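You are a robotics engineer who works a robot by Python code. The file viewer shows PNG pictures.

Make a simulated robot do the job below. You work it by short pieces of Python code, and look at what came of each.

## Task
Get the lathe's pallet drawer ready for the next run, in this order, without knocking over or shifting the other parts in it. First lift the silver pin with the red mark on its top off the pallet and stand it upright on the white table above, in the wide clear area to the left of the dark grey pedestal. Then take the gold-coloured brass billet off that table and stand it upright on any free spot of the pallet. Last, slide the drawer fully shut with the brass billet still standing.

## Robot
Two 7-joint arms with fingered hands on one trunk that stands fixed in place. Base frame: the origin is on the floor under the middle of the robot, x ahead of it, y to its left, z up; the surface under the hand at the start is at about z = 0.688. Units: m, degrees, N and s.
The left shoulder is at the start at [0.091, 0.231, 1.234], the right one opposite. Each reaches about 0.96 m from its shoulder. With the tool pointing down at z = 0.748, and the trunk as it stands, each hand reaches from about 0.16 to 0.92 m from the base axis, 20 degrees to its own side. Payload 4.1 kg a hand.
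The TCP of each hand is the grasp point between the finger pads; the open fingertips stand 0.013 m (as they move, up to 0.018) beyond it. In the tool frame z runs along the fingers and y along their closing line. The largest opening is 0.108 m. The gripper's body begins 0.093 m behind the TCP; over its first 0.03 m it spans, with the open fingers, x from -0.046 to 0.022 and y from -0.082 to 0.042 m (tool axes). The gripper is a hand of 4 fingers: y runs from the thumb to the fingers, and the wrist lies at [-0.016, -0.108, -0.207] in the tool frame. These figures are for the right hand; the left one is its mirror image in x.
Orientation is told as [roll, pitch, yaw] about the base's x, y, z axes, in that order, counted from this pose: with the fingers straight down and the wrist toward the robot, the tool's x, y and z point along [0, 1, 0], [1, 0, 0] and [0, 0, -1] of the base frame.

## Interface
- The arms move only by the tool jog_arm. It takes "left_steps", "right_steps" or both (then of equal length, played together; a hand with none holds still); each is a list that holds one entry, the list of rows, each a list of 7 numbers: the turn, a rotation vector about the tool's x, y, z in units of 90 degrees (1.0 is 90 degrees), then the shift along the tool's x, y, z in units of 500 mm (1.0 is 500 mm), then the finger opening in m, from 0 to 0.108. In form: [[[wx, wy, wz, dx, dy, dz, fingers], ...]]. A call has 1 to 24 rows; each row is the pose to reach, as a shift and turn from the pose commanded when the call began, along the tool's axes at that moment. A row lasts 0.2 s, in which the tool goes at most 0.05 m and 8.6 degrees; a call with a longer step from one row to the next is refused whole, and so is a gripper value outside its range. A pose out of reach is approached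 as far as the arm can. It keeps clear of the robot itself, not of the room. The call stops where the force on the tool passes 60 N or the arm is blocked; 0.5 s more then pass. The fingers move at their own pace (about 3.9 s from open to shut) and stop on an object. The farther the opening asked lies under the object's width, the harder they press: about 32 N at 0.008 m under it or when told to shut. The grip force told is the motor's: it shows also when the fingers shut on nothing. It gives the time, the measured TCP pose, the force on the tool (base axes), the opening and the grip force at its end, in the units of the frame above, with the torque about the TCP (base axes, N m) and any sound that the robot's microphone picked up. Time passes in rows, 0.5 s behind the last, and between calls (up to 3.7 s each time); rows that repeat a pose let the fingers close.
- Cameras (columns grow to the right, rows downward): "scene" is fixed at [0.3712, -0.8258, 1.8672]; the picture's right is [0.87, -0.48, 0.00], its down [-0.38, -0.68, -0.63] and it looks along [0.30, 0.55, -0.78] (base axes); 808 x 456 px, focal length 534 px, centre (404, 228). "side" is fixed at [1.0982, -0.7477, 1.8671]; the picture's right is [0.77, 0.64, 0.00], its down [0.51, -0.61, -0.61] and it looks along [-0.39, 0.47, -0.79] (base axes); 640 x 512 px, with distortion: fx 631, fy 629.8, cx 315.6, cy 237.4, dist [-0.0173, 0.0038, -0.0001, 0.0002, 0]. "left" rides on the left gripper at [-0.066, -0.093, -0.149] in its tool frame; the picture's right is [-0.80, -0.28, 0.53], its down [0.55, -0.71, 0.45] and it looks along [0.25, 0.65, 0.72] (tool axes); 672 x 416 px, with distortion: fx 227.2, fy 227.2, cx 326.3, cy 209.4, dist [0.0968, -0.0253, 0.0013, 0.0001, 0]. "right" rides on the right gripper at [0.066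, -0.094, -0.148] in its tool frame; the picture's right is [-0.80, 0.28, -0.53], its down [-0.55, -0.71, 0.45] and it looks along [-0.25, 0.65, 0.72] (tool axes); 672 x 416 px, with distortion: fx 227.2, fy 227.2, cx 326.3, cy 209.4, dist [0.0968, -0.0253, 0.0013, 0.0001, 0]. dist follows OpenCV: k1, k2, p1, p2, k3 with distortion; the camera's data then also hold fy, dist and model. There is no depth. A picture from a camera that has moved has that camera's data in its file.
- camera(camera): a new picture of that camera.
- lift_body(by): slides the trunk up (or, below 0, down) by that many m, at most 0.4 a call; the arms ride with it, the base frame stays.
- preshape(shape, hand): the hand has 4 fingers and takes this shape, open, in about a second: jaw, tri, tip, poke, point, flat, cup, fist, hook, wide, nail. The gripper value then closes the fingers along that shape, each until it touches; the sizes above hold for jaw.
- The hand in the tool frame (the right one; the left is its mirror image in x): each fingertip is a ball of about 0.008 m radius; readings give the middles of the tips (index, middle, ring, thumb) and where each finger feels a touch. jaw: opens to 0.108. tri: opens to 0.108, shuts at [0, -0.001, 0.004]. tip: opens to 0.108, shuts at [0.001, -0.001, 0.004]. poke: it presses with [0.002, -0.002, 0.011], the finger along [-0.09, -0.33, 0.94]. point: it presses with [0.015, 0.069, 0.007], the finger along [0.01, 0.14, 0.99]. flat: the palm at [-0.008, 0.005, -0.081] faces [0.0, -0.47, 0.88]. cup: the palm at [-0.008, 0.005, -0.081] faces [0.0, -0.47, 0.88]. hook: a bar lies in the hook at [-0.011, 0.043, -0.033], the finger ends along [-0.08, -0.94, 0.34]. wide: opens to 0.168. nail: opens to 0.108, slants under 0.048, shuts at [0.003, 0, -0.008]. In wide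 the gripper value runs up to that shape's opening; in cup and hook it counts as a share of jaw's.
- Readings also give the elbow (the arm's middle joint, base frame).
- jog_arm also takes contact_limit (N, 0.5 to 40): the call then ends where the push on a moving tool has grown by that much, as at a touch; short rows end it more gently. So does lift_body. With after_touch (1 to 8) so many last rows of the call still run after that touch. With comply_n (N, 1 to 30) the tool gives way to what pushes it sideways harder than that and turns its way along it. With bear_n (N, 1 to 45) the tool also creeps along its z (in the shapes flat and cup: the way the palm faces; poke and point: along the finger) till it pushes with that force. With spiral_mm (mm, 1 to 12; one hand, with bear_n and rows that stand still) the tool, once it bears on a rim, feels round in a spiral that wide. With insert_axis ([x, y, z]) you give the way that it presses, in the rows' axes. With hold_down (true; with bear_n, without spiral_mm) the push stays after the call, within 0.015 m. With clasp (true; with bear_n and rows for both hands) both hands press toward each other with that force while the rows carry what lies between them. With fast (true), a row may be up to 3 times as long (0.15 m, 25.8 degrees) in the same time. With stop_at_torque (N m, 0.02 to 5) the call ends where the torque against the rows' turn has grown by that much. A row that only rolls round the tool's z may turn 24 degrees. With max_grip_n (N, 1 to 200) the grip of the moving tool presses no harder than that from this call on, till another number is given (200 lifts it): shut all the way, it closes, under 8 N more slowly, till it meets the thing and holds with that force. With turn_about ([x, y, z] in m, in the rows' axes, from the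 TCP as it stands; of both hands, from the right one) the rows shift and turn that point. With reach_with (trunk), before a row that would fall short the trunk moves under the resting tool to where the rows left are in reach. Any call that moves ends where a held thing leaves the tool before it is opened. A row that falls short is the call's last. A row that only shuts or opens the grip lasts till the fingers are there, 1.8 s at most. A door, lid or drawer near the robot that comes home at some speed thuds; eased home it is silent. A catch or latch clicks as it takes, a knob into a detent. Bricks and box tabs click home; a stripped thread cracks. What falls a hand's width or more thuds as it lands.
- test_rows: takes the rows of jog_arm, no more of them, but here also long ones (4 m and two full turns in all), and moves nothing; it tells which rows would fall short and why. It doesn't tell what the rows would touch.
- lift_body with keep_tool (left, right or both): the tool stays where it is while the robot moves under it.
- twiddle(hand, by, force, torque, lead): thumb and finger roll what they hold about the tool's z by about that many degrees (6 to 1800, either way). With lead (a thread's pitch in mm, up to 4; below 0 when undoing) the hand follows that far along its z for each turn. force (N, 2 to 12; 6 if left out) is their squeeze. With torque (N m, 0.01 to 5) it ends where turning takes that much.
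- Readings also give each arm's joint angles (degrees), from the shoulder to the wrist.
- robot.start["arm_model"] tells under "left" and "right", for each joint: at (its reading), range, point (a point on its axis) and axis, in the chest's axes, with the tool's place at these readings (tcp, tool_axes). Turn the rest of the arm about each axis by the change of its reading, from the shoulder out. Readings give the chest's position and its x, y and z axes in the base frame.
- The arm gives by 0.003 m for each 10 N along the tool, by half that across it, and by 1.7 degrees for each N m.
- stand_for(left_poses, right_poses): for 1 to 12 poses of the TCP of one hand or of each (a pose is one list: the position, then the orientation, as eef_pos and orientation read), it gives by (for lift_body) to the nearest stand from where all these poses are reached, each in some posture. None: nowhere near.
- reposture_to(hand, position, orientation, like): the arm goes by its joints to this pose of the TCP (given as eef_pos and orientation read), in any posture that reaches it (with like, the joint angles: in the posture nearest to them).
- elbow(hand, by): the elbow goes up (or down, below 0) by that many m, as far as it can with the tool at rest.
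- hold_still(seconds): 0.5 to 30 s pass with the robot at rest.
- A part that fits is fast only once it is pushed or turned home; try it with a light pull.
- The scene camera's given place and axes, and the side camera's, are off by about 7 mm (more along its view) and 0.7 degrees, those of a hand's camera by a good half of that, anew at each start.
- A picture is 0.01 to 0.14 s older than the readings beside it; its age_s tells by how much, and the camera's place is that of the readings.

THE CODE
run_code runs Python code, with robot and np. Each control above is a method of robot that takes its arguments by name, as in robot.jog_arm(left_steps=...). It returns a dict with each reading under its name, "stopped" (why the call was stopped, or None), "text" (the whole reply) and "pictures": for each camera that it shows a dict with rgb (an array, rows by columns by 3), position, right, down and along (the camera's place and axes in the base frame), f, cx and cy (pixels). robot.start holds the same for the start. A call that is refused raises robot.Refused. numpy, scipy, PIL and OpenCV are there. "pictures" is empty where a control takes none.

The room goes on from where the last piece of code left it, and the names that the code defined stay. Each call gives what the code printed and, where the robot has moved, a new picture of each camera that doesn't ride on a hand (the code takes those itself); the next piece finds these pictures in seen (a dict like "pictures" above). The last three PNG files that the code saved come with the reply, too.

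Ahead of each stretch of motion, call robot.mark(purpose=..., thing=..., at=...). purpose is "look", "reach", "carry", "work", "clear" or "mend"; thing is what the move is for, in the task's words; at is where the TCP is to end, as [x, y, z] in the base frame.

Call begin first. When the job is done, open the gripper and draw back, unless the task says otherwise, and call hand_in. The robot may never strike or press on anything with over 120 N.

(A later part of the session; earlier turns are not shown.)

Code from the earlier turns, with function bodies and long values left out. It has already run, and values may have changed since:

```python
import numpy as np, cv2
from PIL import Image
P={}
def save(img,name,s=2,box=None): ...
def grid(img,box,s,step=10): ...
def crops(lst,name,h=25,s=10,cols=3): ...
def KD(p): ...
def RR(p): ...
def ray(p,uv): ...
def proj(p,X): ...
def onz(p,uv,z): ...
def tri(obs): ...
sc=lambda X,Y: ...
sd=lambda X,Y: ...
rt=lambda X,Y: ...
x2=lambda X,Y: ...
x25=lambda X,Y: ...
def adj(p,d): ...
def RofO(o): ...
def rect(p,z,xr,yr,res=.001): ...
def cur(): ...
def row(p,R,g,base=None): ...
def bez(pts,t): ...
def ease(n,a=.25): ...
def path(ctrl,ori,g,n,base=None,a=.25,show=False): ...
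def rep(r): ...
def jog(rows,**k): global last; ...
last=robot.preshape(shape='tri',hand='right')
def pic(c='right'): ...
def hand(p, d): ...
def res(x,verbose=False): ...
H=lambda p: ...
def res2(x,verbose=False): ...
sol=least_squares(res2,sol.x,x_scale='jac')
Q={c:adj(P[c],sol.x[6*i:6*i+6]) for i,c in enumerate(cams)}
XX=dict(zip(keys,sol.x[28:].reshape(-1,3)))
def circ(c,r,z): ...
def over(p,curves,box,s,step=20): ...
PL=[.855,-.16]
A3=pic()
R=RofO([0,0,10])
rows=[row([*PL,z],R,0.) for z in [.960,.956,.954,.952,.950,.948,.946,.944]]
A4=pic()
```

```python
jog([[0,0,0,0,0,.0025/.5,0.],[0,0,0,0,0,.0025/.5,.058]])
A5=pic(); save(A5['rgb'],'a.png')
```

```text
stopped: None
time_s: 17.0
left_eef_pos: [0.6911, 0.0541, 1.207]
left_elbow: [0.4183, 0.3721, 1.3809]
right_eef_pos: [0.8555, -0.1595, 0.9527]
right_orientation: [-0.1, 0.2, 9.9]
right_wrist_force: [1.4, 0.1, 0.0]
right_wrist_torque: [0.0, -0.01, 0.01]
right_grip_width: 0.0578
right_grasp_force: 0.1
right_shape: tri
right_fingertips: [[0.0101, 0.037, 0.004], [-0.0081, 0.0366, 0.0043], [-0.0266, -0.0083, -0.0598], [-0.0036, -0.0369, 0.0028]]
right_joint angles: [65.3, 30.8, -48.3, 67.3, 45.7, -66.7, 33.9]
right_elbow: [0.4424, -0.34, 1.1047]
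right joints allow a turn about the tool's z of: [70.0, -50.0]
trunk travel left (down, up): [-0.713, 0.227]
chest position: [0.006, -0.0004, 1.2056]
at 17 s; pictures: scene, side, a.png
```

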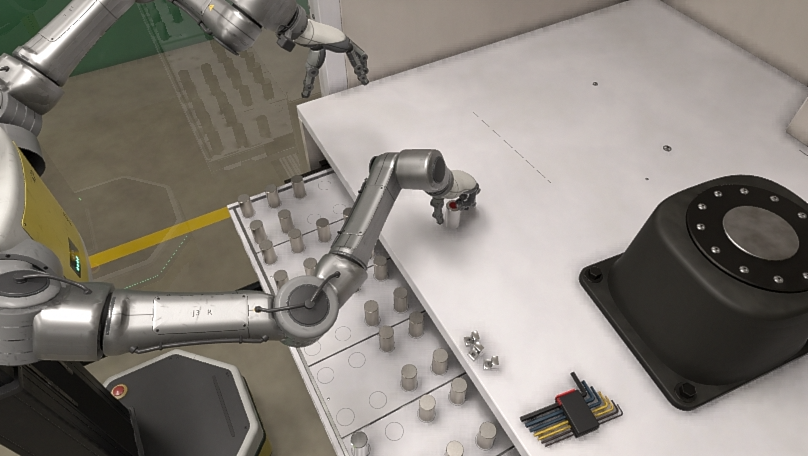

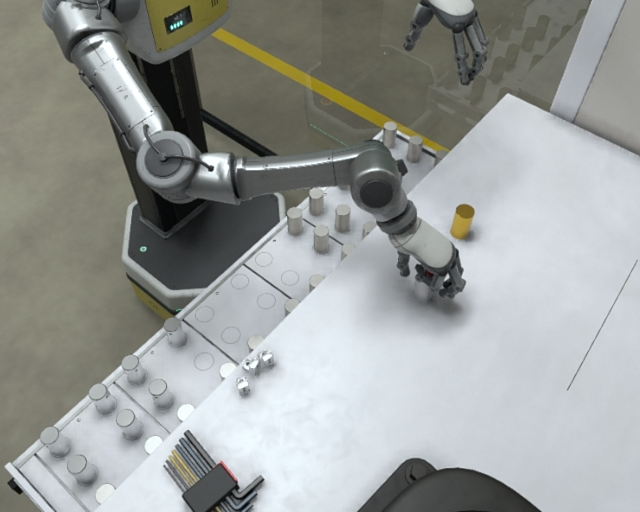

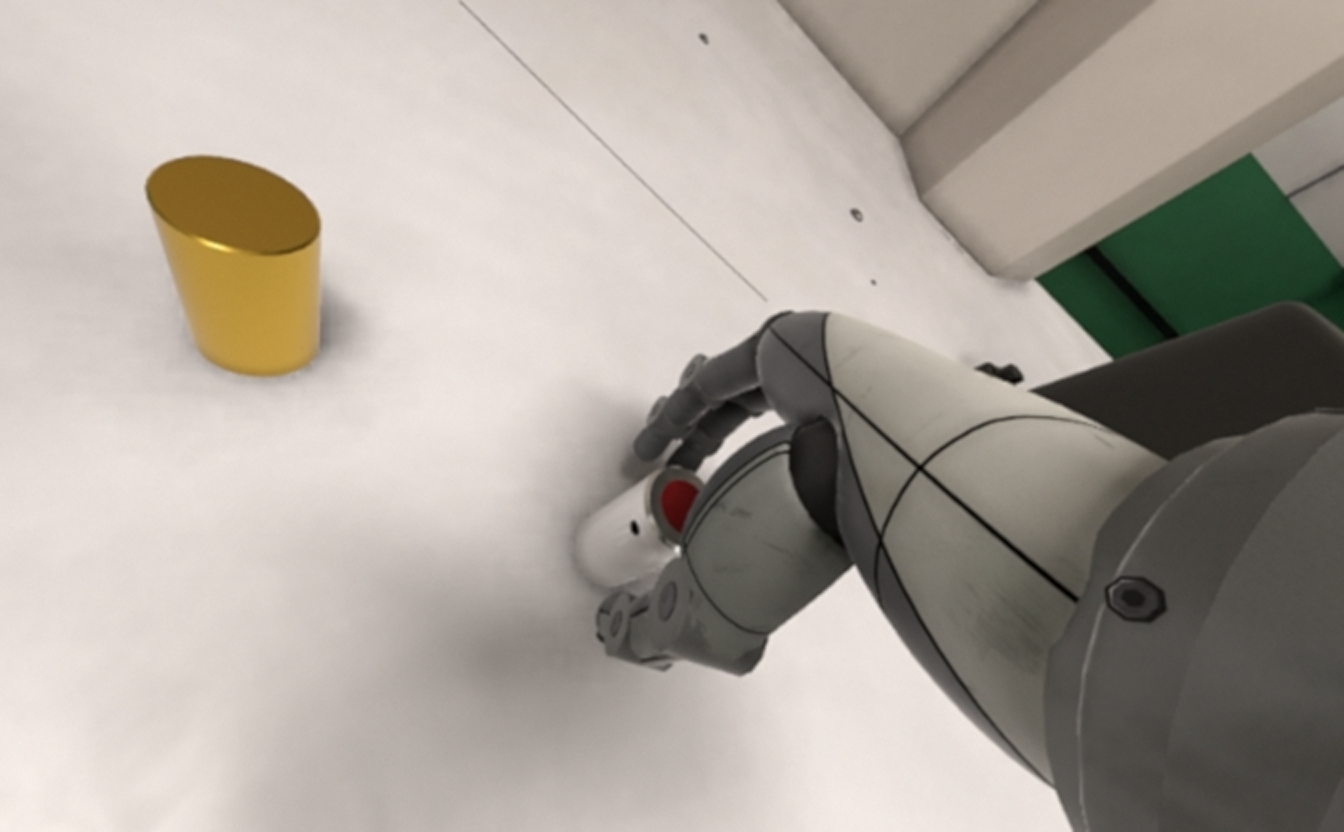

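```python
B=[.8365,-.002]
robot.mark(purpose='reach',thing='brass billet',at=[*B,.954])
wp=[(.8555,-.1595,.965,10),(.8555,-.1595,.988,10),(.855,-.155,1.008,12),(.852,-.13,1.018,18),(.847,-.09,1.02,25),(.842,-.05,1.018,32),(.838,-.018,1.012,37),(*B,1.002,40)]
rows=[row(w[:3],RofO([0,0,w[3]]),.058) for w in wp]
t=robot.test_rows(right_steps=[rows])['text'];print(t)
if t.startswith('every'):
    jog(rows)
    A6=pic()
    Image.fromarray(over(H(A6),[circ(B,.017,.9738),circ(B,.017,.908)],(230,190,400,360),6)).save('a.png')
```

```text
every row is in reach
right fingertips at the last pose, as now bent (base frame): [[0.858, 0.028, 0.997], [0.87, 0.014, 0.997], [0.847, -0.029, 1.06], [0.81, -0.03, 0.997]]
stopped: None
time_s: 19.7
left_eef_pos: [0.6919, 0.0552, 1.2072]
left_elbow: [0.4183, 0.3721, 1.3809]
right_eef_pos: [0.8362, -0.0041, 1.0003]
right_orientation: [-0.3, -0.2, 40.1]
right_wrist_force: [-0.2, -0.5, 0.2]
right_wrist_torque: [0.0, 0.0, -0.03]
right_grip_width: 0.0578
right_grasp_force: 0.2
right_shape: tri
right_fingertips: [[0.0101, 0.037, 0.004], [-0.0081, 0.0366, 0.0043], [-0.0266, -0.0083, -0.0598], [-0.0036, -0.0369, 0.0028]]
right_joint angles: [74.5, 20.5, -47.5, 60.5, 60.7, -65.9, 7.1]
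right_elbow: [0.4667, -0.2577, 1.1437]
right joints allow a turn about the tool's z of: [50.0, -20.0]
trunk travel left (down, up): [-0.713, 0.227]
chest position: [0.0065, 0.0001, 1.2063]
at 20 s; pictures: scene, side, a.png
```

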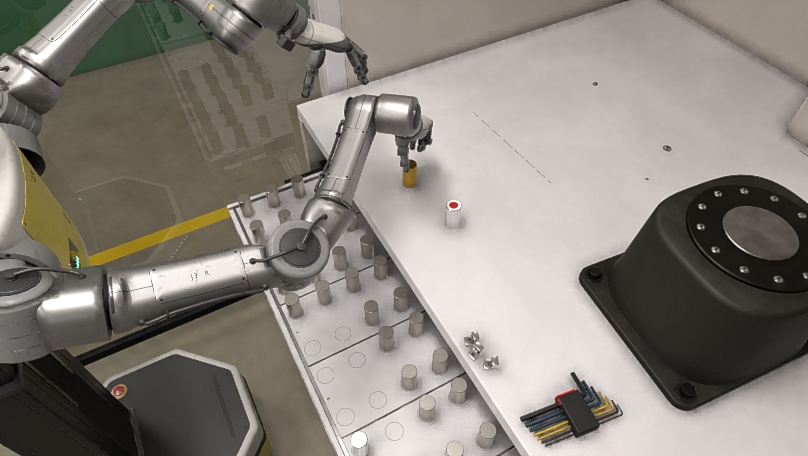

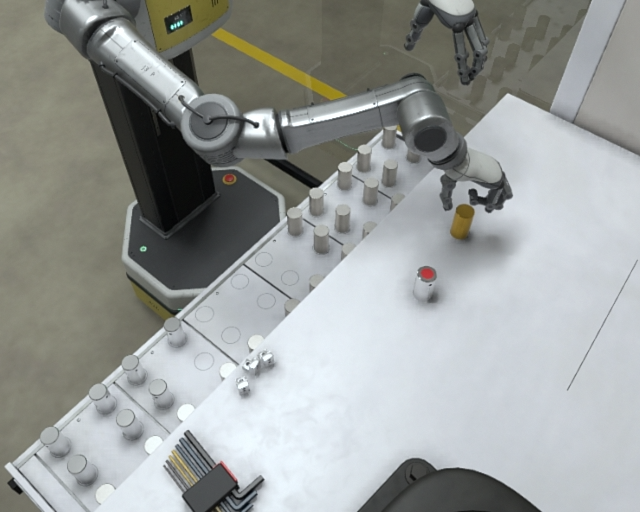

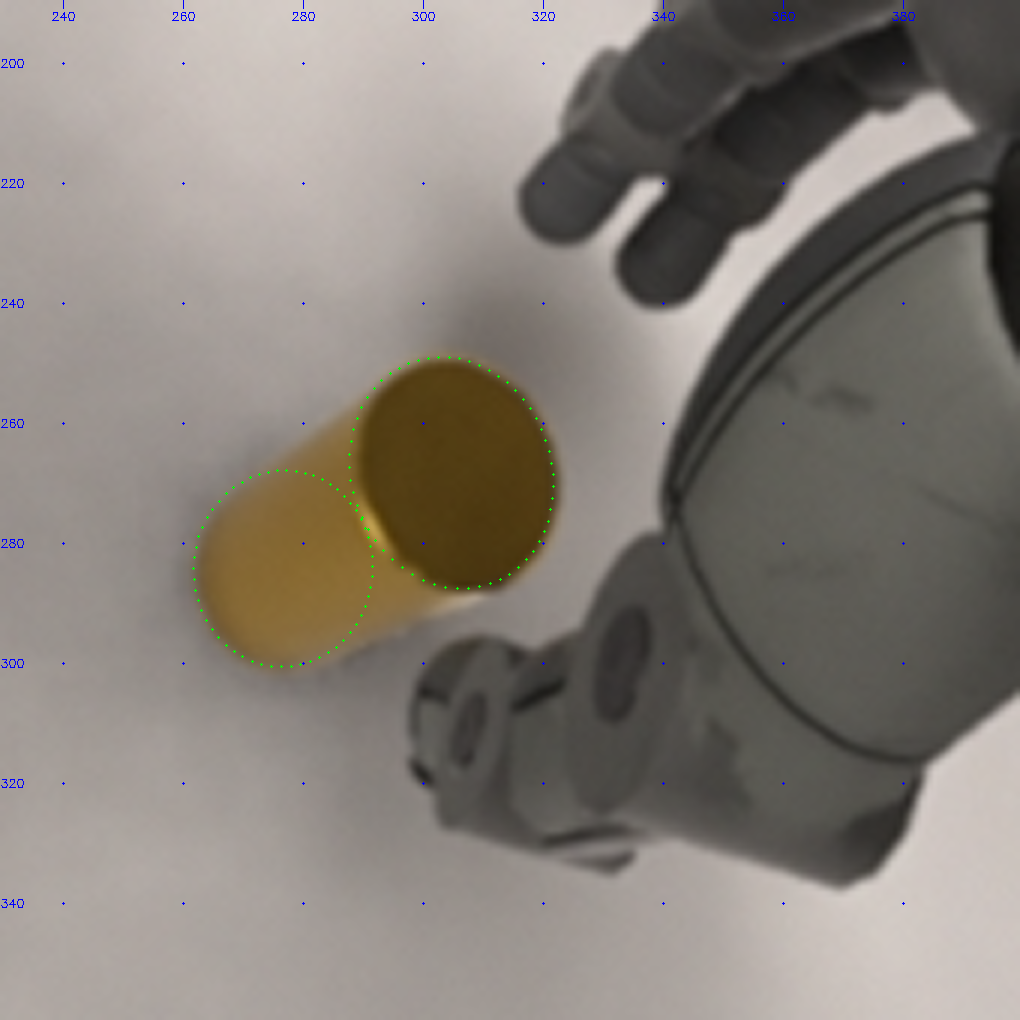

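```python
R=RofO([0,0,40]);base=(np.array([.8364,-.003,1.001]),R)
rows=[row([.8365,-.0025,z],R,.058,base) for z in(.987,.967,.955)]
rows+=[rows[-1][:6]+[0.]]
jog(rows)
A7=pic(); save(A7['rgb'],'a.png')
```

```text
stopped: None
time_s: 23.5
left_eef_pos: [0.6921, 0.055, 1.207]
left_elbow: [0.4183, 0.3721, 1.3809]
right_eef_pos: [0.8356, -0.0022, 0.9527]
right_orientation: [-0.3, -0.2, 40.1]
right_wrist_force: [1.2, -0.9, 0.2]
right_wrist_torque: [0.0, 0.0, 0.01]
right_grip_width: 0.0238
right_grasp_force: 26.5
right_shape: tri
right_fingertips: [[0.0102, 0.0189, 0.0036], [-0.0095, 0.0183, 0.0049], [-0.0265, -0.0055, -0.0705], [-0.0015, -0.0244, 0.0031]]
right_touch: [[0.008, 0.0151, 0.0043], [-0.0055, 0.014, 0.0044], -, [-0.0007, -0.0191, 0.0029]]
right_joint angles: [72.0, 19.4, -50.1, 58.8, 60.0, -61.5, 6.7]
right_elbow: [0.4587, -0.2543, 1.123]
right joints allow a turn about the tool's z of: [60.0, -20.0]
trunk travel left (down, up): [-0.713, 0.227]
chest position: [0.0068, 0.0, 1.2066]
at 24 s; pictures: scene, side, a.png
```

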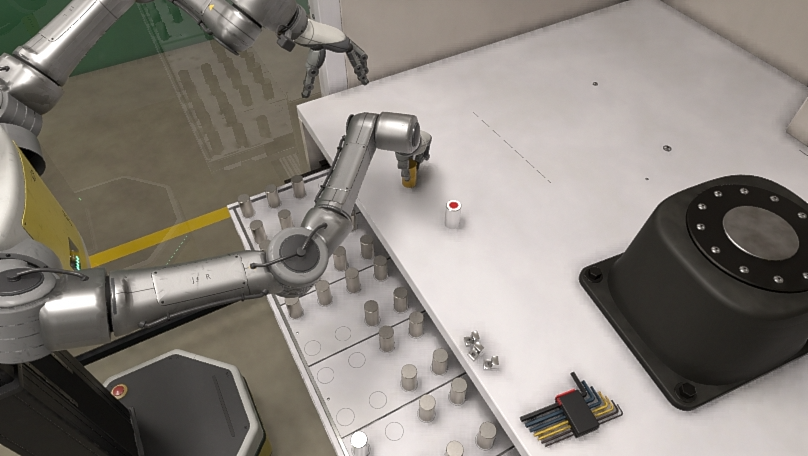

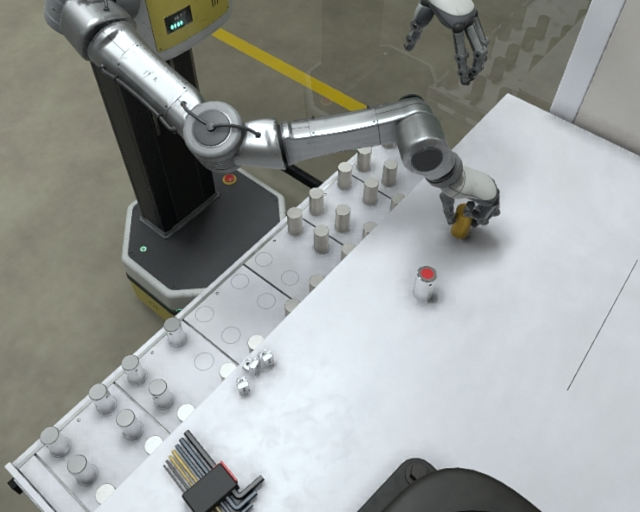

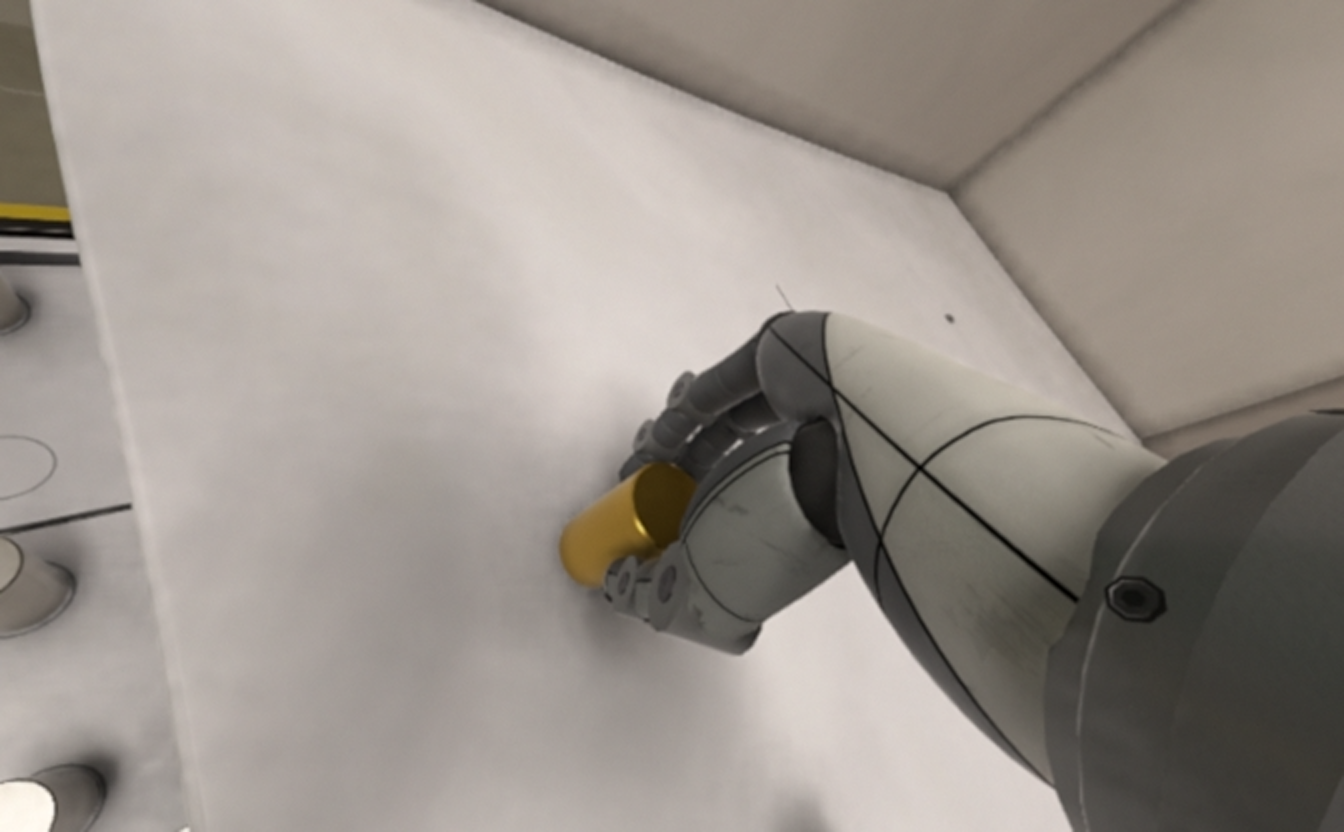

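```python
C6=[.471,-.183]
rows=path([[.8356,-.0022,1.02],[.74,-.07,1.02],[.52,-.17,1.04],[*C6,.94],[*C6,.744]],[0,0,0],0.,18,show=True)
print(robot.test_rows(right_steps=[rows])['text'])
```

```text
[ 0.8354 -0.0024  0.9577]
[ 0.8316 -0.0049  0.9718]
[ 0.8165 -0.0144  0.9887]
[ 0.7888 -0.0309  1.0013]
[ 0.7514 -0.0518  1.0086]
[ 0.712  -0.0728  1.0107]
[ 0.6723 -0.0932  1.0084]
[ 0.6326 -0.1127  1.0016]
[ 0.5938 -0.1311  0.9894]
[ 0.5571 -0.1478  0.9702]
[ 0.525  -0.1619  0.9426]
[ 0.5003 -0.1721  0.9069]
[ 0.4842 -0.1784  0.8658]
[ 0.4756 -0.1815  0.8233]
[ 0.4722 -0.1826  0.7887]
[ 0.4712 -0.1829  0.7639]
[ 0.471 -0.183  0.749]
[ 0.471 -0.183  0.744]
every row is in reach
right fingertips at the last pose, as now bent (base frame): [[0.491, -0.173, 0.741], [0.49, -0.192, 0.741], [0.467, -0.21, 0.816], [0.448, -0.184, 0.742]]
at 24 s; pictures: scene, side
```

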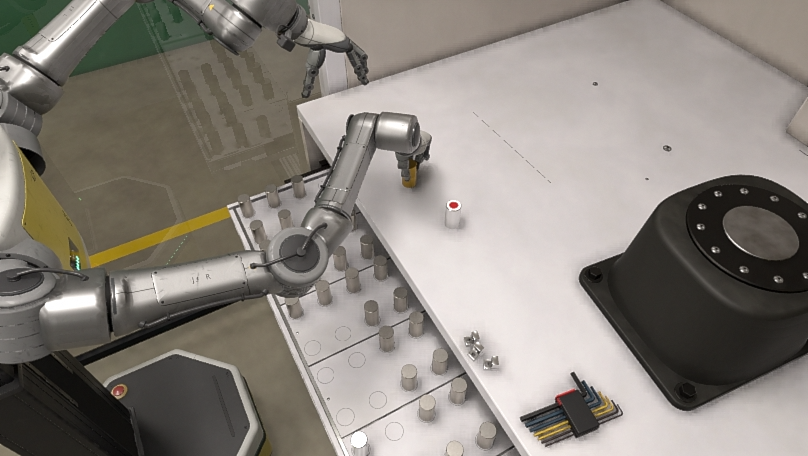

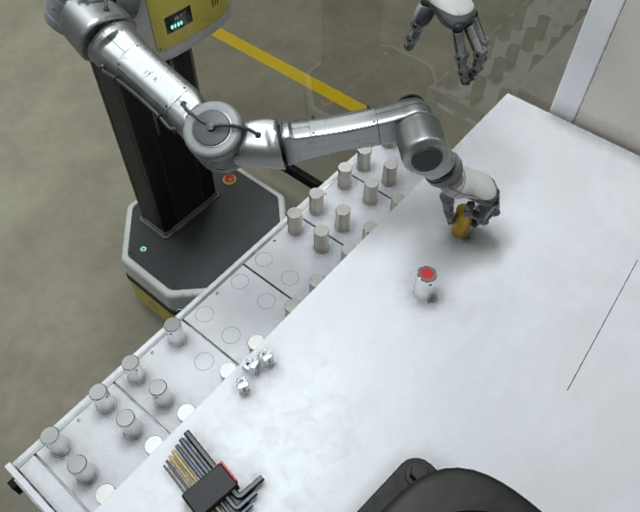

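```python
robot.mark(purpose='carry',thing='brass billet',at=[*C6,.732])
jog(rows)
A8=pic(); save(A8['rgb'],'a.png')
```

```text
stopped: None
time_s: 28.4
left_eef_pos: [0.6913, 0.0545, 1.2068]
left_elbow: [0.4185, 0.3729, 1.3782]
right_eef_pos: [0.4739, -0.1846, 0.7457]
right_orientation: [0.3, 0.4, 0.1]
right_wrist_force: [0.5, -0.1, -6.3]
right_wrist_torque: [-0.04, 0.0, 0.0]
right_grip_width: 0.0217
right_grasp_force: 31.7
right_shape: tri
right_fingertips: [[0.0103, 0.0203, 0.0037], [-0.0116, 0.0159, 0.004], [-0.0265, -0.0055, -0.0705], [-0.0013, -0.0229, 0.0027]]
right_touch: [[0.0087, 0.0151, 0.0034], [-0.0078, 0.0123, 0.0056], -, [0.0008, -0.0177, 0.0023]]
right_joint angles: [13.6, 43.8, -57.5, 126.6, -0.8, -79.6, 70.9]
right_elbow: [0.1747, -0.4842, 0.9271]
right joints allow a turn about the tool's z of: [80.0, -90.0]
trunk travel left (down, up): [-0.713, 0.227]
chest position: [0.0048, -0.001, 1.2071]
at 28 s; pictures: scene, side, a.png
```

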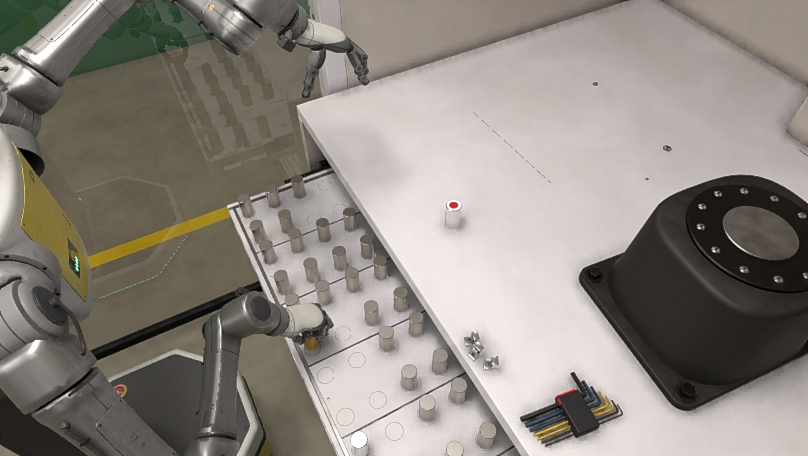

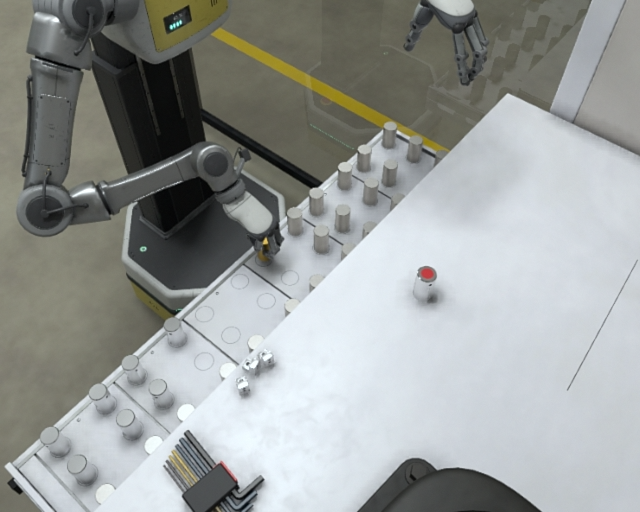

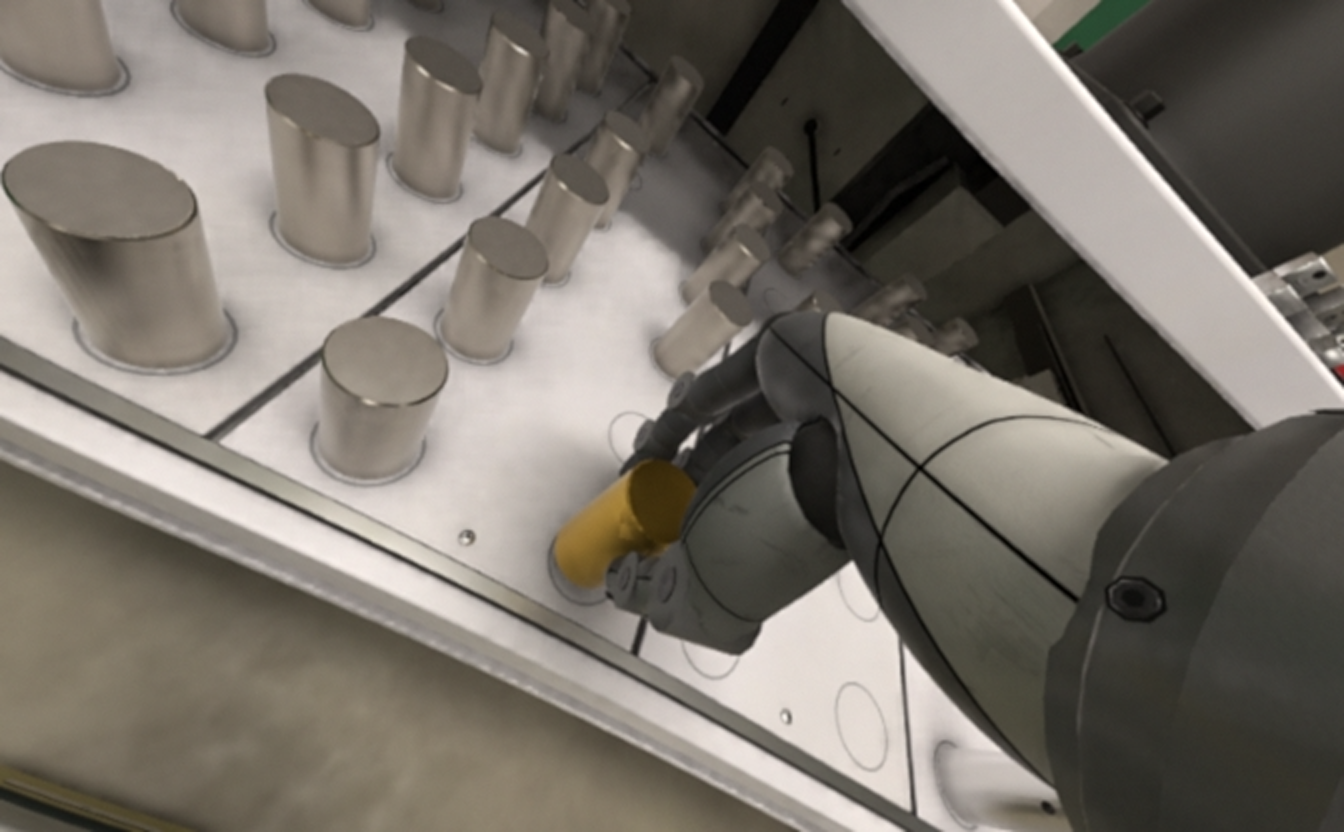

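```python
p,R=cur();c=p+R@np.array([.002,-.001,0])
Image.fromarray(np.hstack([over(H(A8),[circ(c,.017,p[2]+.021),circ(c,.017,p[2]-.0445),circ(XX['c6'],.02,.688)],(255,210,365,320),7),grid(A7['rgb'],(255,210,365,320),7,20)])).save('a.png')
Image.fromarray(grid(A8['rgb'],(0,150,260,350),6,20)).save('b.png')
```

```text
at 28 s; pictures: a.png, b.png
```

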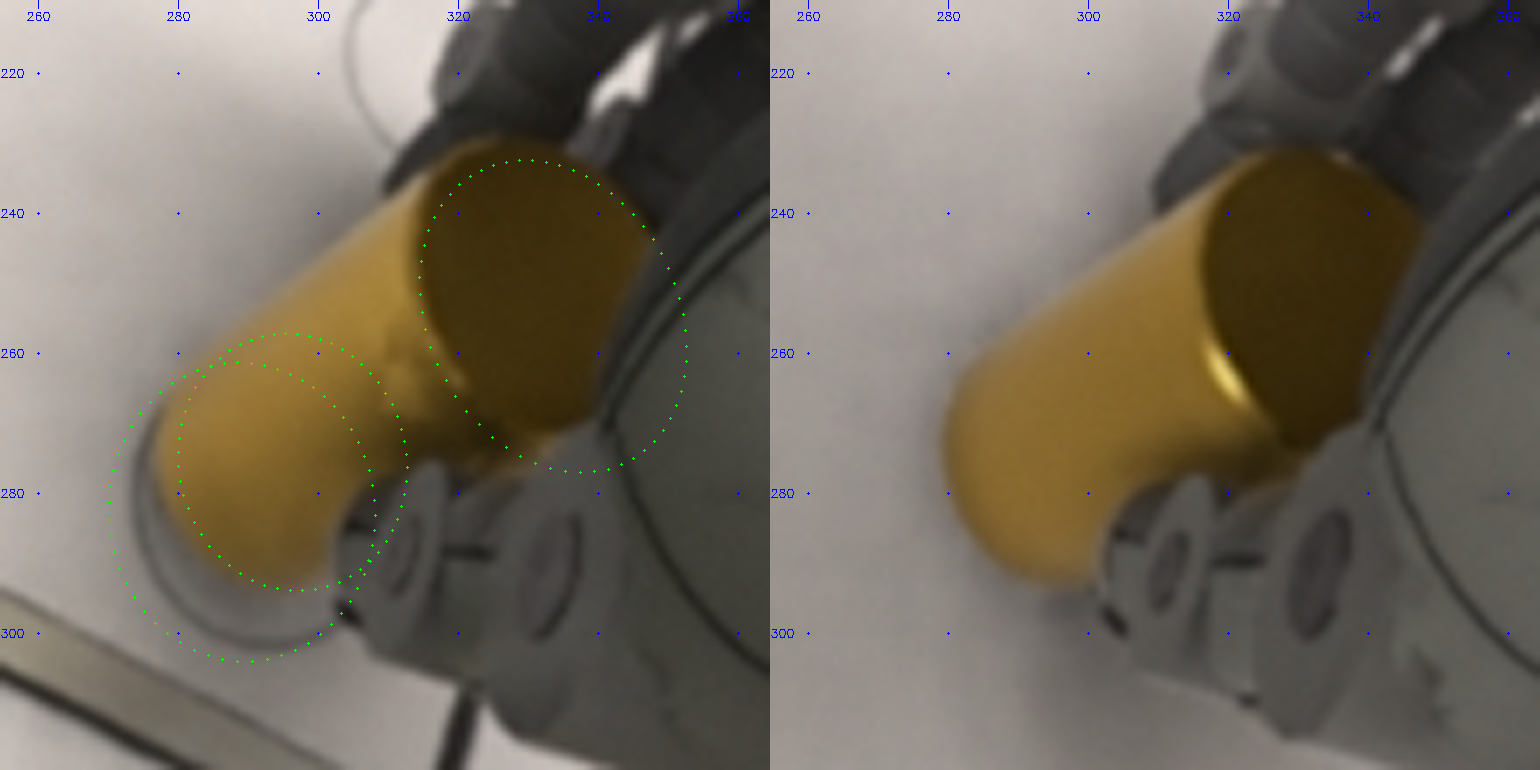

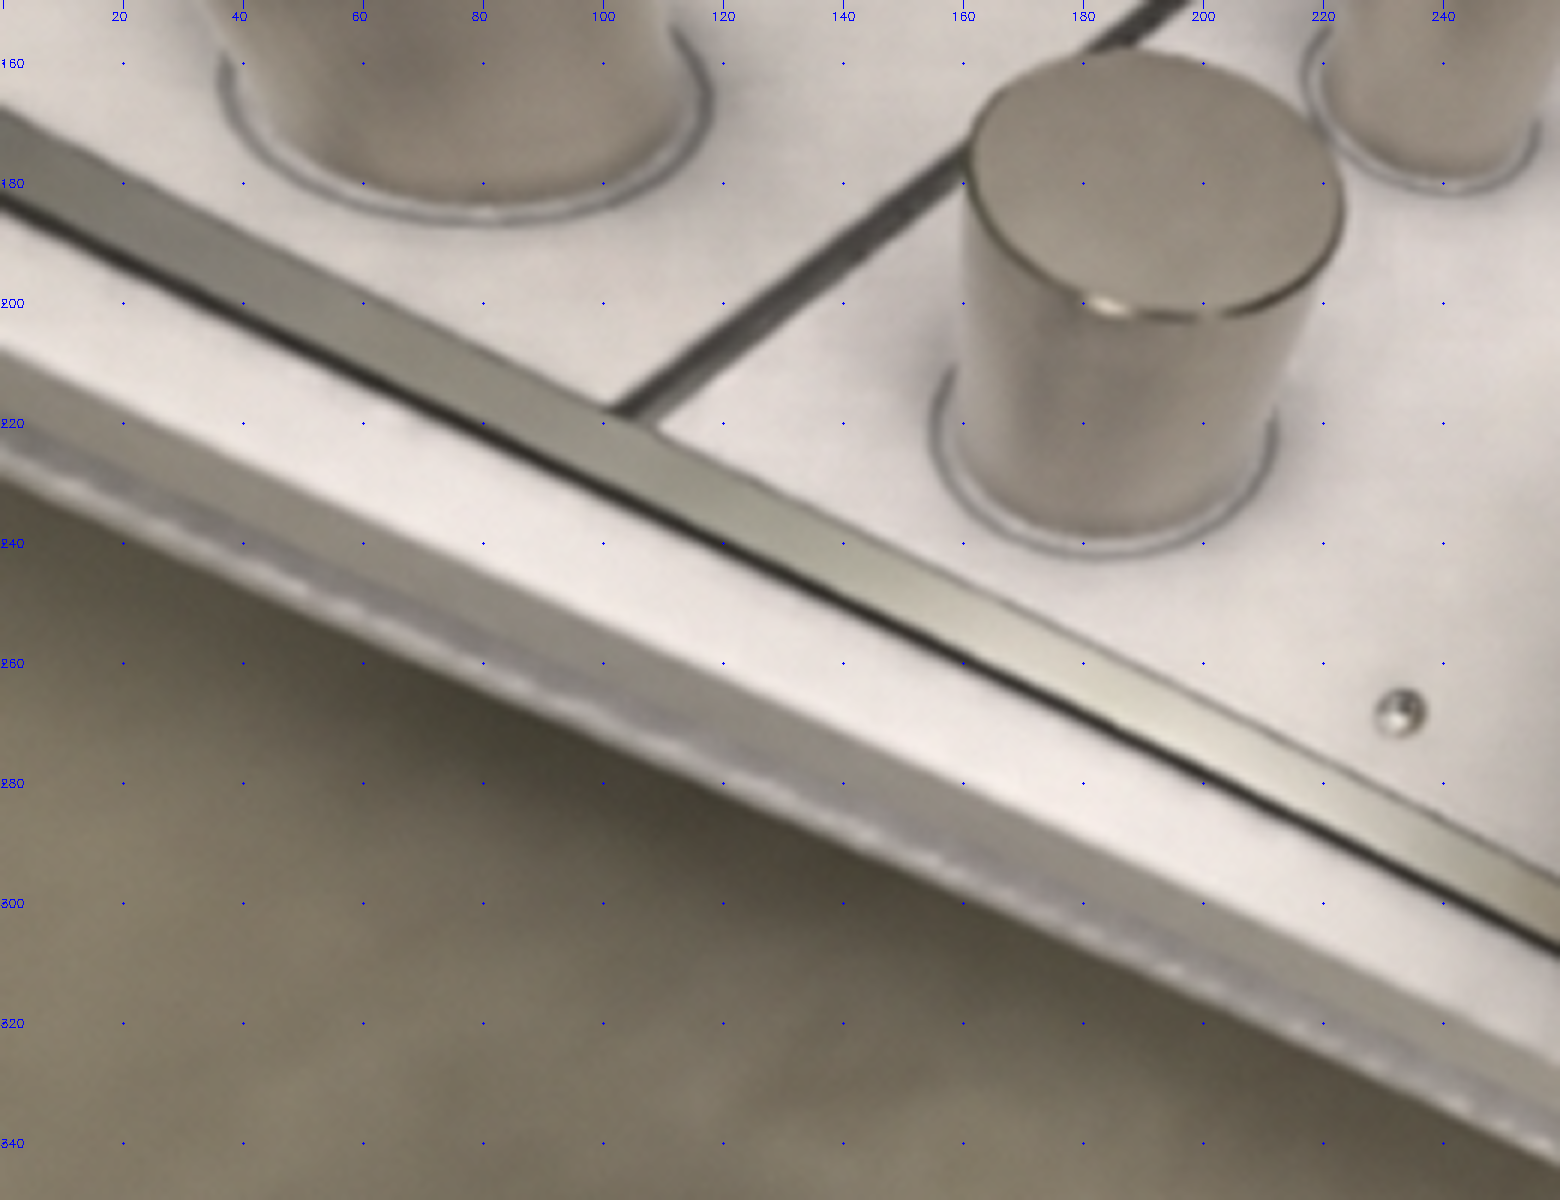

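```python
p,R=cur()
rows=[row([p[0],y,z],R,0.) for y,z in[(-.1868,.741),(-.1878,.737),(-.1878,.734),(-.1878,.732)]]
jog(rows,contact_limit=12)
if last['right_wrist_force'][2]>-3:
    robot.mark(purpose='clear',thing='brass billet',at=[float(v) for v in last['right_eef_pos']])
    jog([[0,0,0,0,0,0,.058]])
A9=pic(); save(A9['rgb'],'a.png')
```

```text
stopped: None
time_s: 29.7
left_eef_pos: [0.6908, 0.0546, 1.207]
left_elbow: [0.4185, 0.3729, 1.3782]
right_eef_pos: [0.4739, -0.1867, 0.7334]
right_orientation: [0.3, 0.1, 0.1]
right_wrist_force: [-1.1, 0.0, 0.0]
right_wrist_torque: [0.0, -0.07, -0.02]
right_grip_width: 0.0217
right_grasp_force: 32.2
right_shape: tri
right_fingertips: [[0.0115, 0.0186, 0.0043], [-0.008, 0.0162, 0.0035], [-0.0265, -0.0055, -0.0705], [-0.0013, -0.0229, 0.0027]]
right_touch: [[0.0099, 0.0153, 0.0042], [-0.0053, 0.0131, 0.0055], -, [-0.0003, -0.0178, 0.0032]]
right_joint angles: [12.8, 43.6, -57.7, 124.8, -1.8, -77.5, 71.0]
right_elbow: [0.1703, -0.4819, 0.9235]
right joints allow a turn about the tool's z of: [80.0, -80.0]
trunk travel left (down, up): [-0.713, 0.227]
chest position: [0.0053, -0.0015, 1.2071]
stopped: None
time_s: 32.2
left_eef_pos: [0.6909, 0.0546, 1.207]
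left_mean force: [-0.06, 0.0, -0.18]
left_elbow: [0.4158, 0.3725, 1.3817]
right_eef_pos: [0.4739, -0.1868, 0.7339]
right_orientation: [0.3, 0.2, 0.1]
right_wrist_force: [-0.3, -0.3, 0.2]
right_mean force: [-0.35, -0.12, -0.88]
right_wrist_torque: [-0.02, -0.01, -0.02]
right_grip_width: 0.0581
right_grasp_force: 0.2
right_shape: tri
right_fingertips: [[0.0096, 0.0359, 0.0037], [-0.009, 0.0366, 0.0051], [-0.0273, -0.0081, -0.0591], [-0.004, -0.0389, 0.0035]]
right_joint angles: [12.8, 43.7, -57.6, 124.9, -1.7, -77.6, 70.9]
right_elbow: [0.1703, -0.4819, 0.9235]
right joints allow a turn about the tool's z of: [80.0, -80.0]
trunk travel left (down, up): [-0.714, 0.226]
chest position: [0.0054, -0.0015, 1.207]
at 32 s; pictures: scene, side, a.png
```

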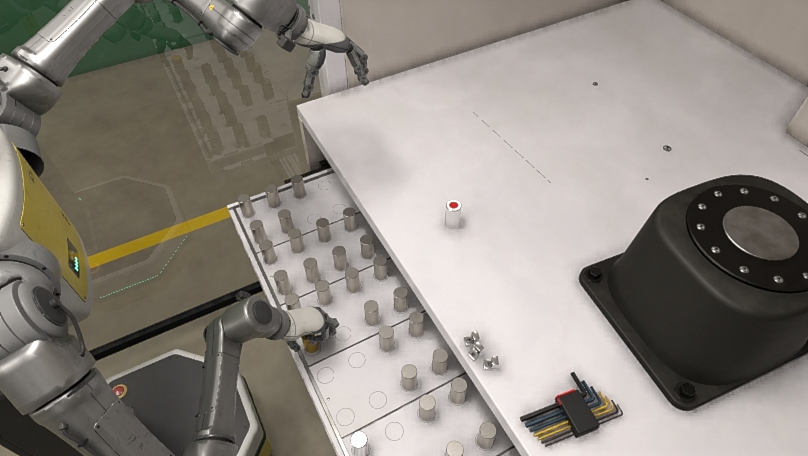

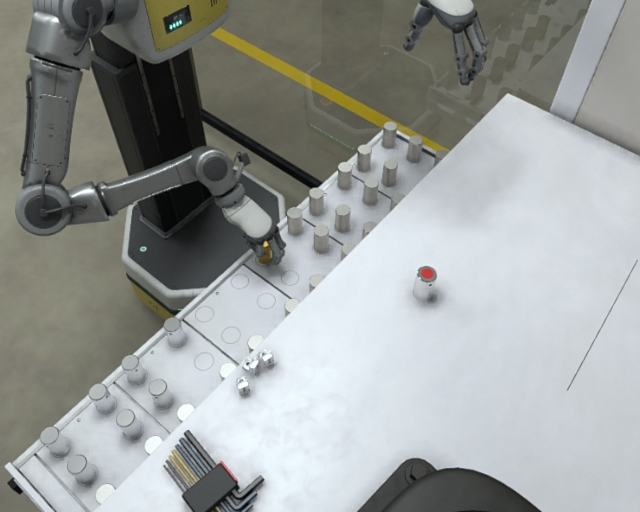

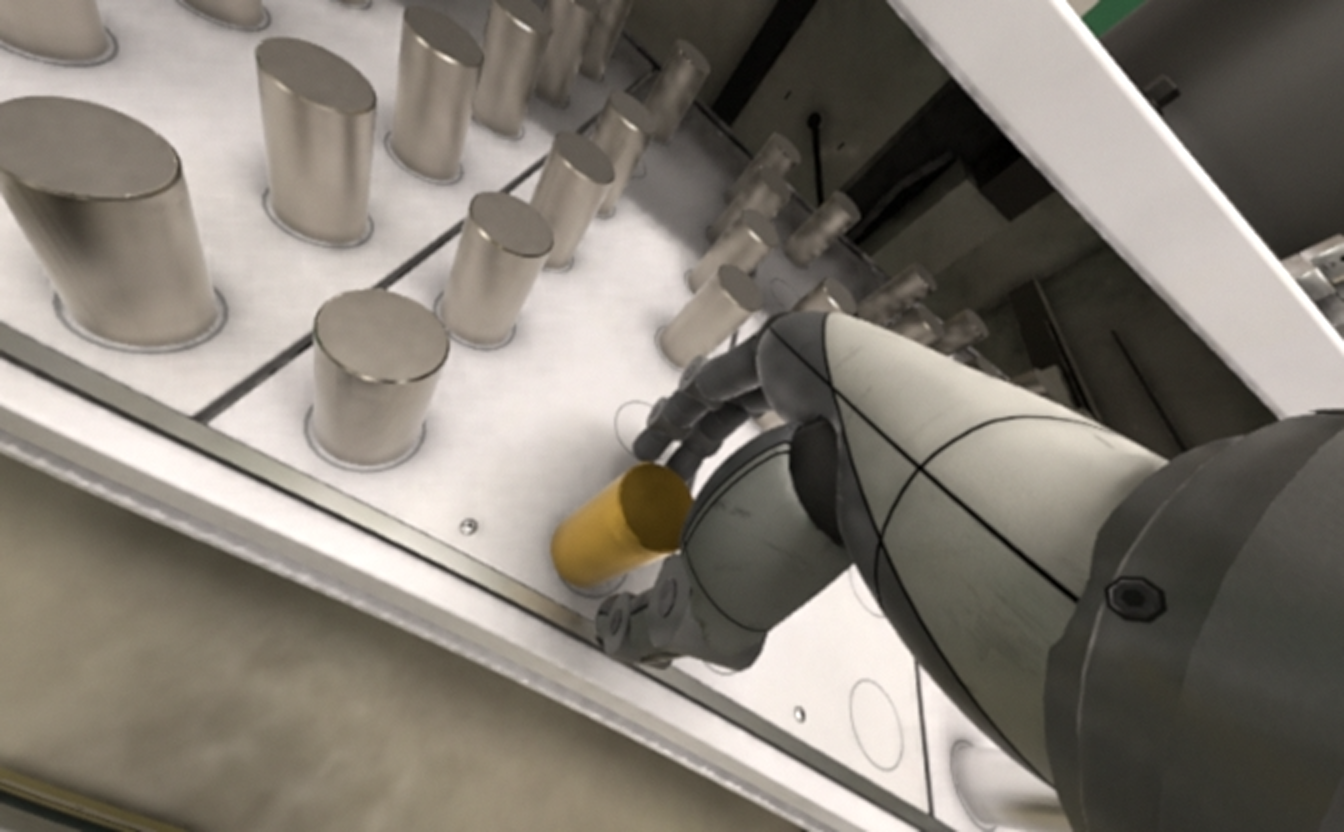

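```python
def xz(p,uv):
    o,d=ray(p,uv);return o[[0,2]],d[0]/d[2]
def at(p,uv,zs=(.70,.69,.68,.66,.64,.62)): return np.round([onz(p,uv,z)[0] for z in zs],4), round(onz(p,uv,.69)[1],3)
for nm,v in [('pallet edge',224.5),('dark',238.6),('topfront',261.5),('face bottom',271.7),('lowest',280.3)]:
    print(nm,at(H(A8),(116.2,v)))
ims=[rect(q,.69,(.39,.47),(-.36,-.0),.00025) for q in (Q['side'],Q['right'],H(A8),adj(seen['scene'],sol.x[:6]))]
Image.fromarray(np.vstack(ims)).save('a.png')
Image.fromarray(np.hstack([grid(P['side']['rgb'],(0,432,80,512),9,20),grid(seen['scene']['rgb'],(210,185,290,265),9,20)])).save('b.png')
```

```text
pallet edge (array([0.4423, 0.4451, 0.448 , 0.4536, 0.4593, 0.465 ]), np.float64(-0.043))
dark (array([0.4343, 0.4368, 0.4392, 0.4441, 0.4489, 0.4538]), np.float64(-0.05))
topfront (array([0.4221, 0.4239, 0.4258, 0.4295, 0.4331, 0.4368]), np.float64(-0.061))
face bottom (array([0.417 , 0.4185, 0.4201, 0.4233, 0.4265, 0.4296]), np.float64(-0.066))
lowest (array([0.4127, 0.4141, 0.4155, 0.4182, 0.421 , 0.4237]), np.float64(-0.07))
at 32 s; pictures: a.png, b.png
```

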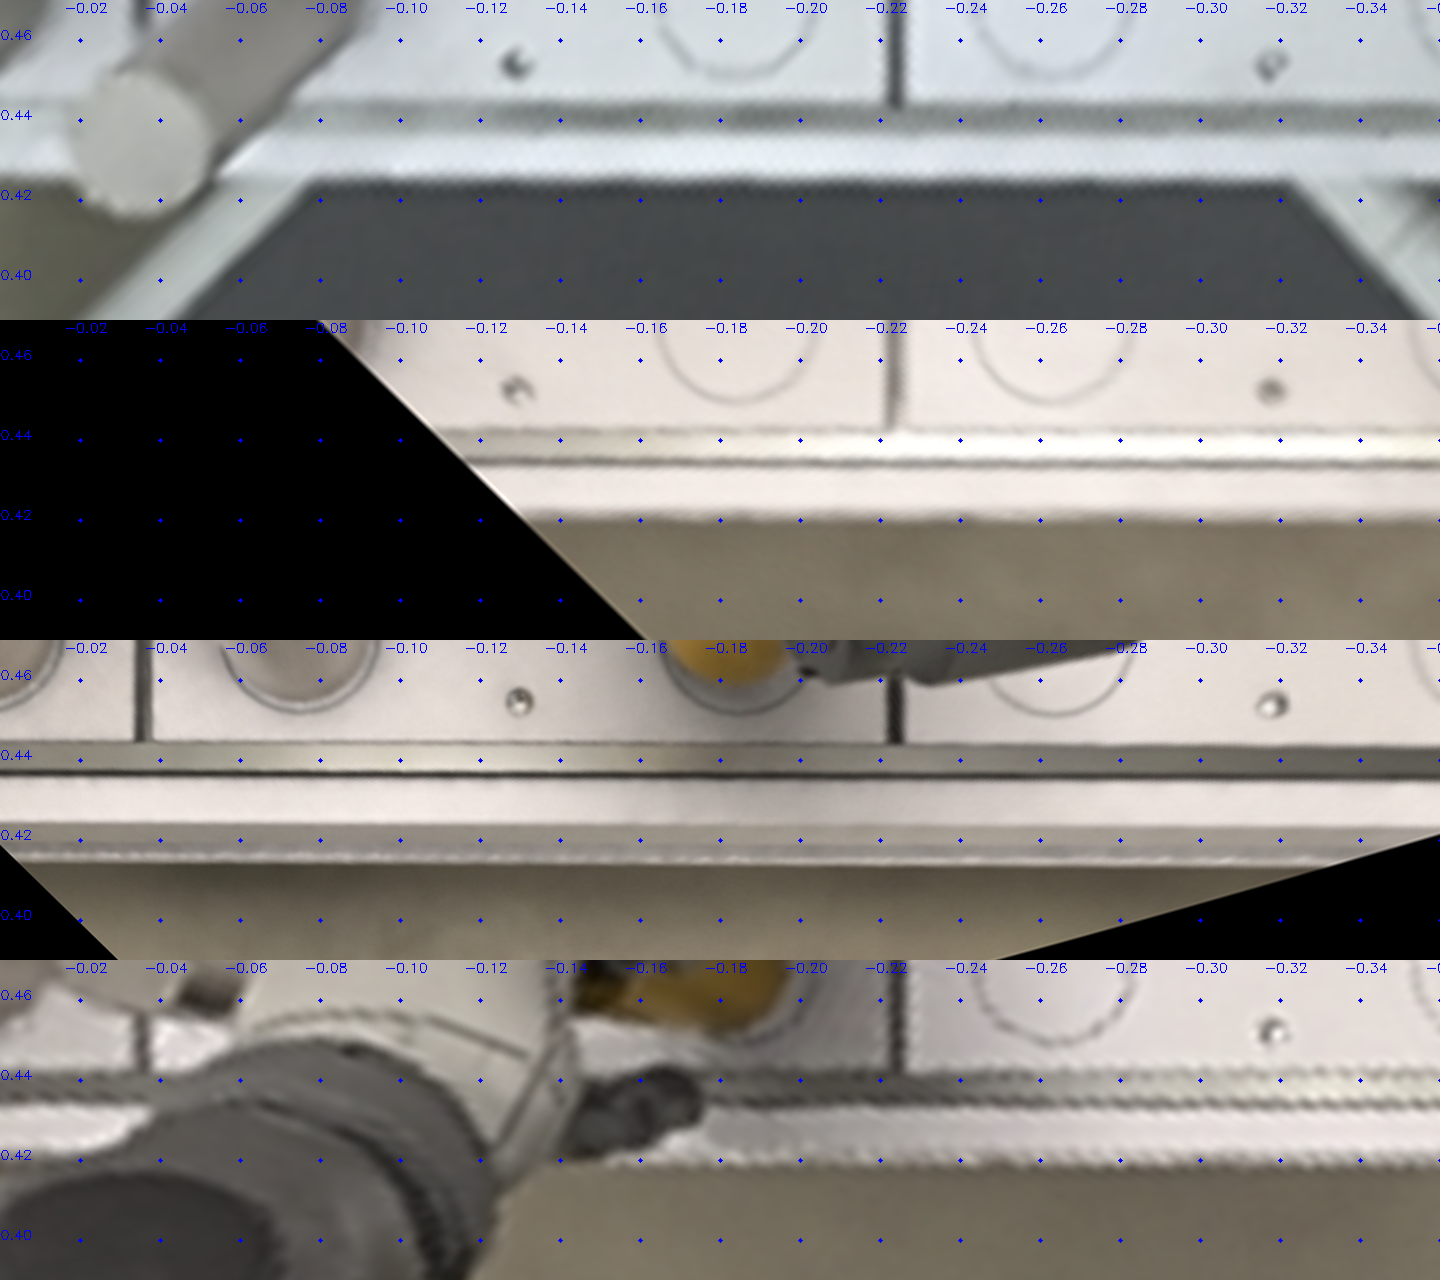

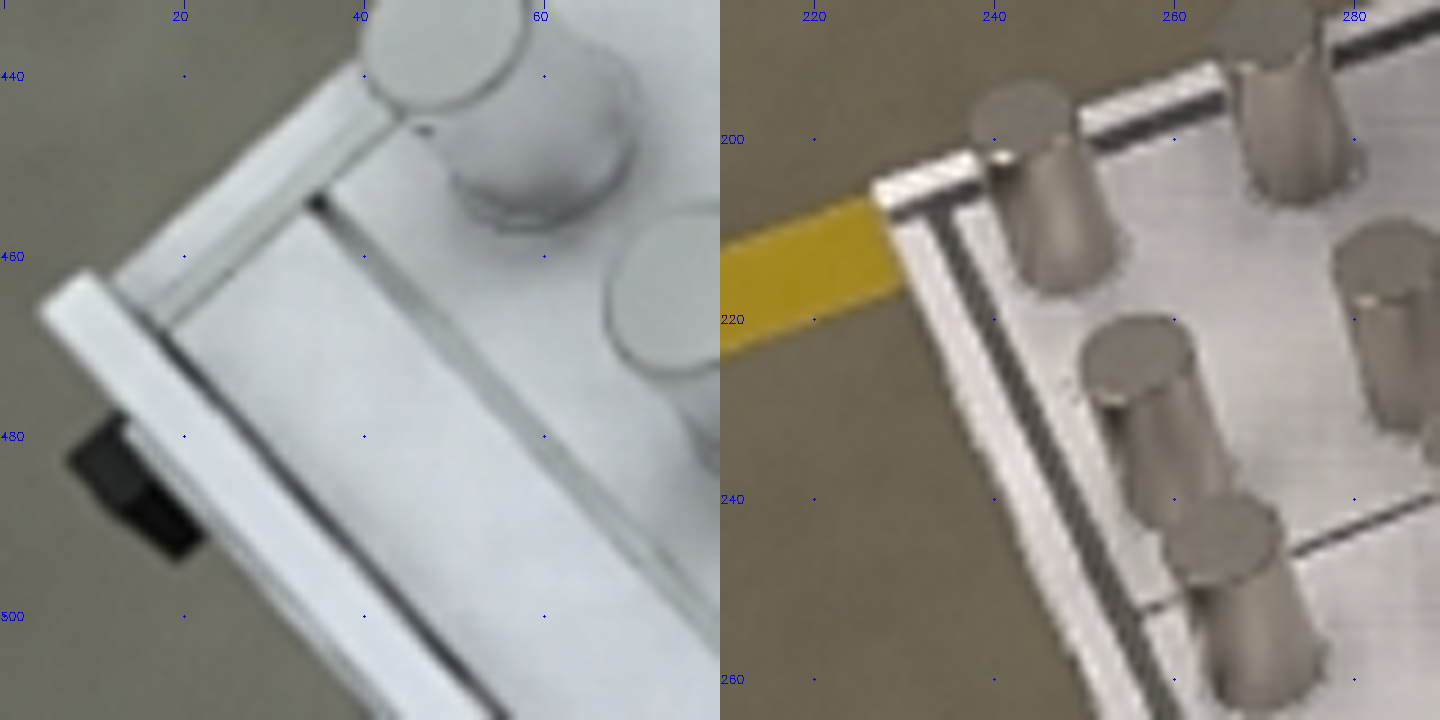

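```python
p,R=cur()
wp=[(p[0],p[1],.746,0,.058),(p[0],p[1],.768,0,.058),(.471,-.19,.79,-1,.058),(.452,-.212,.80,-5,.058),(.42,-.24,.797,-11,.04),(.387,-.262,.778,-17,.03),(.362,-.277,.745,-23,.03),(.348,-.286,.705,-29,.03),(.345,-.29,.668,-33,.03),(.345,-.29,.642,-35,.03),(.347,-.29,.632,-35,.03)]
rows=[row(w[:3],RofO([0,w[3],0]),w[4]) for w in wp]
print(robot.test_rows(right_steps=[rows+[row([x,-.29,.632],RofO([0,-35,0]),.03) for x in(.45,.55,.65,.72,.78,.82,.86)]])['text'])
```

```text
right hand would fall short: row 18 (row 18: the arm is stretched; short by 0.025 m and 0.0 degrees; the last pose is in reach with the trunk moved by -0.15 m; with reach_with the robot looks for a place from which the rows are in reach)
right fingertips at the last pose, as now bent (base frame): [[0.89, -0.281, 0.648], [0.892, -0.299, 0.648], [0.818, -0.317, 0.675], [0.83, -0.294, 0.607]]
at 32 s; pictures: scene, side
```

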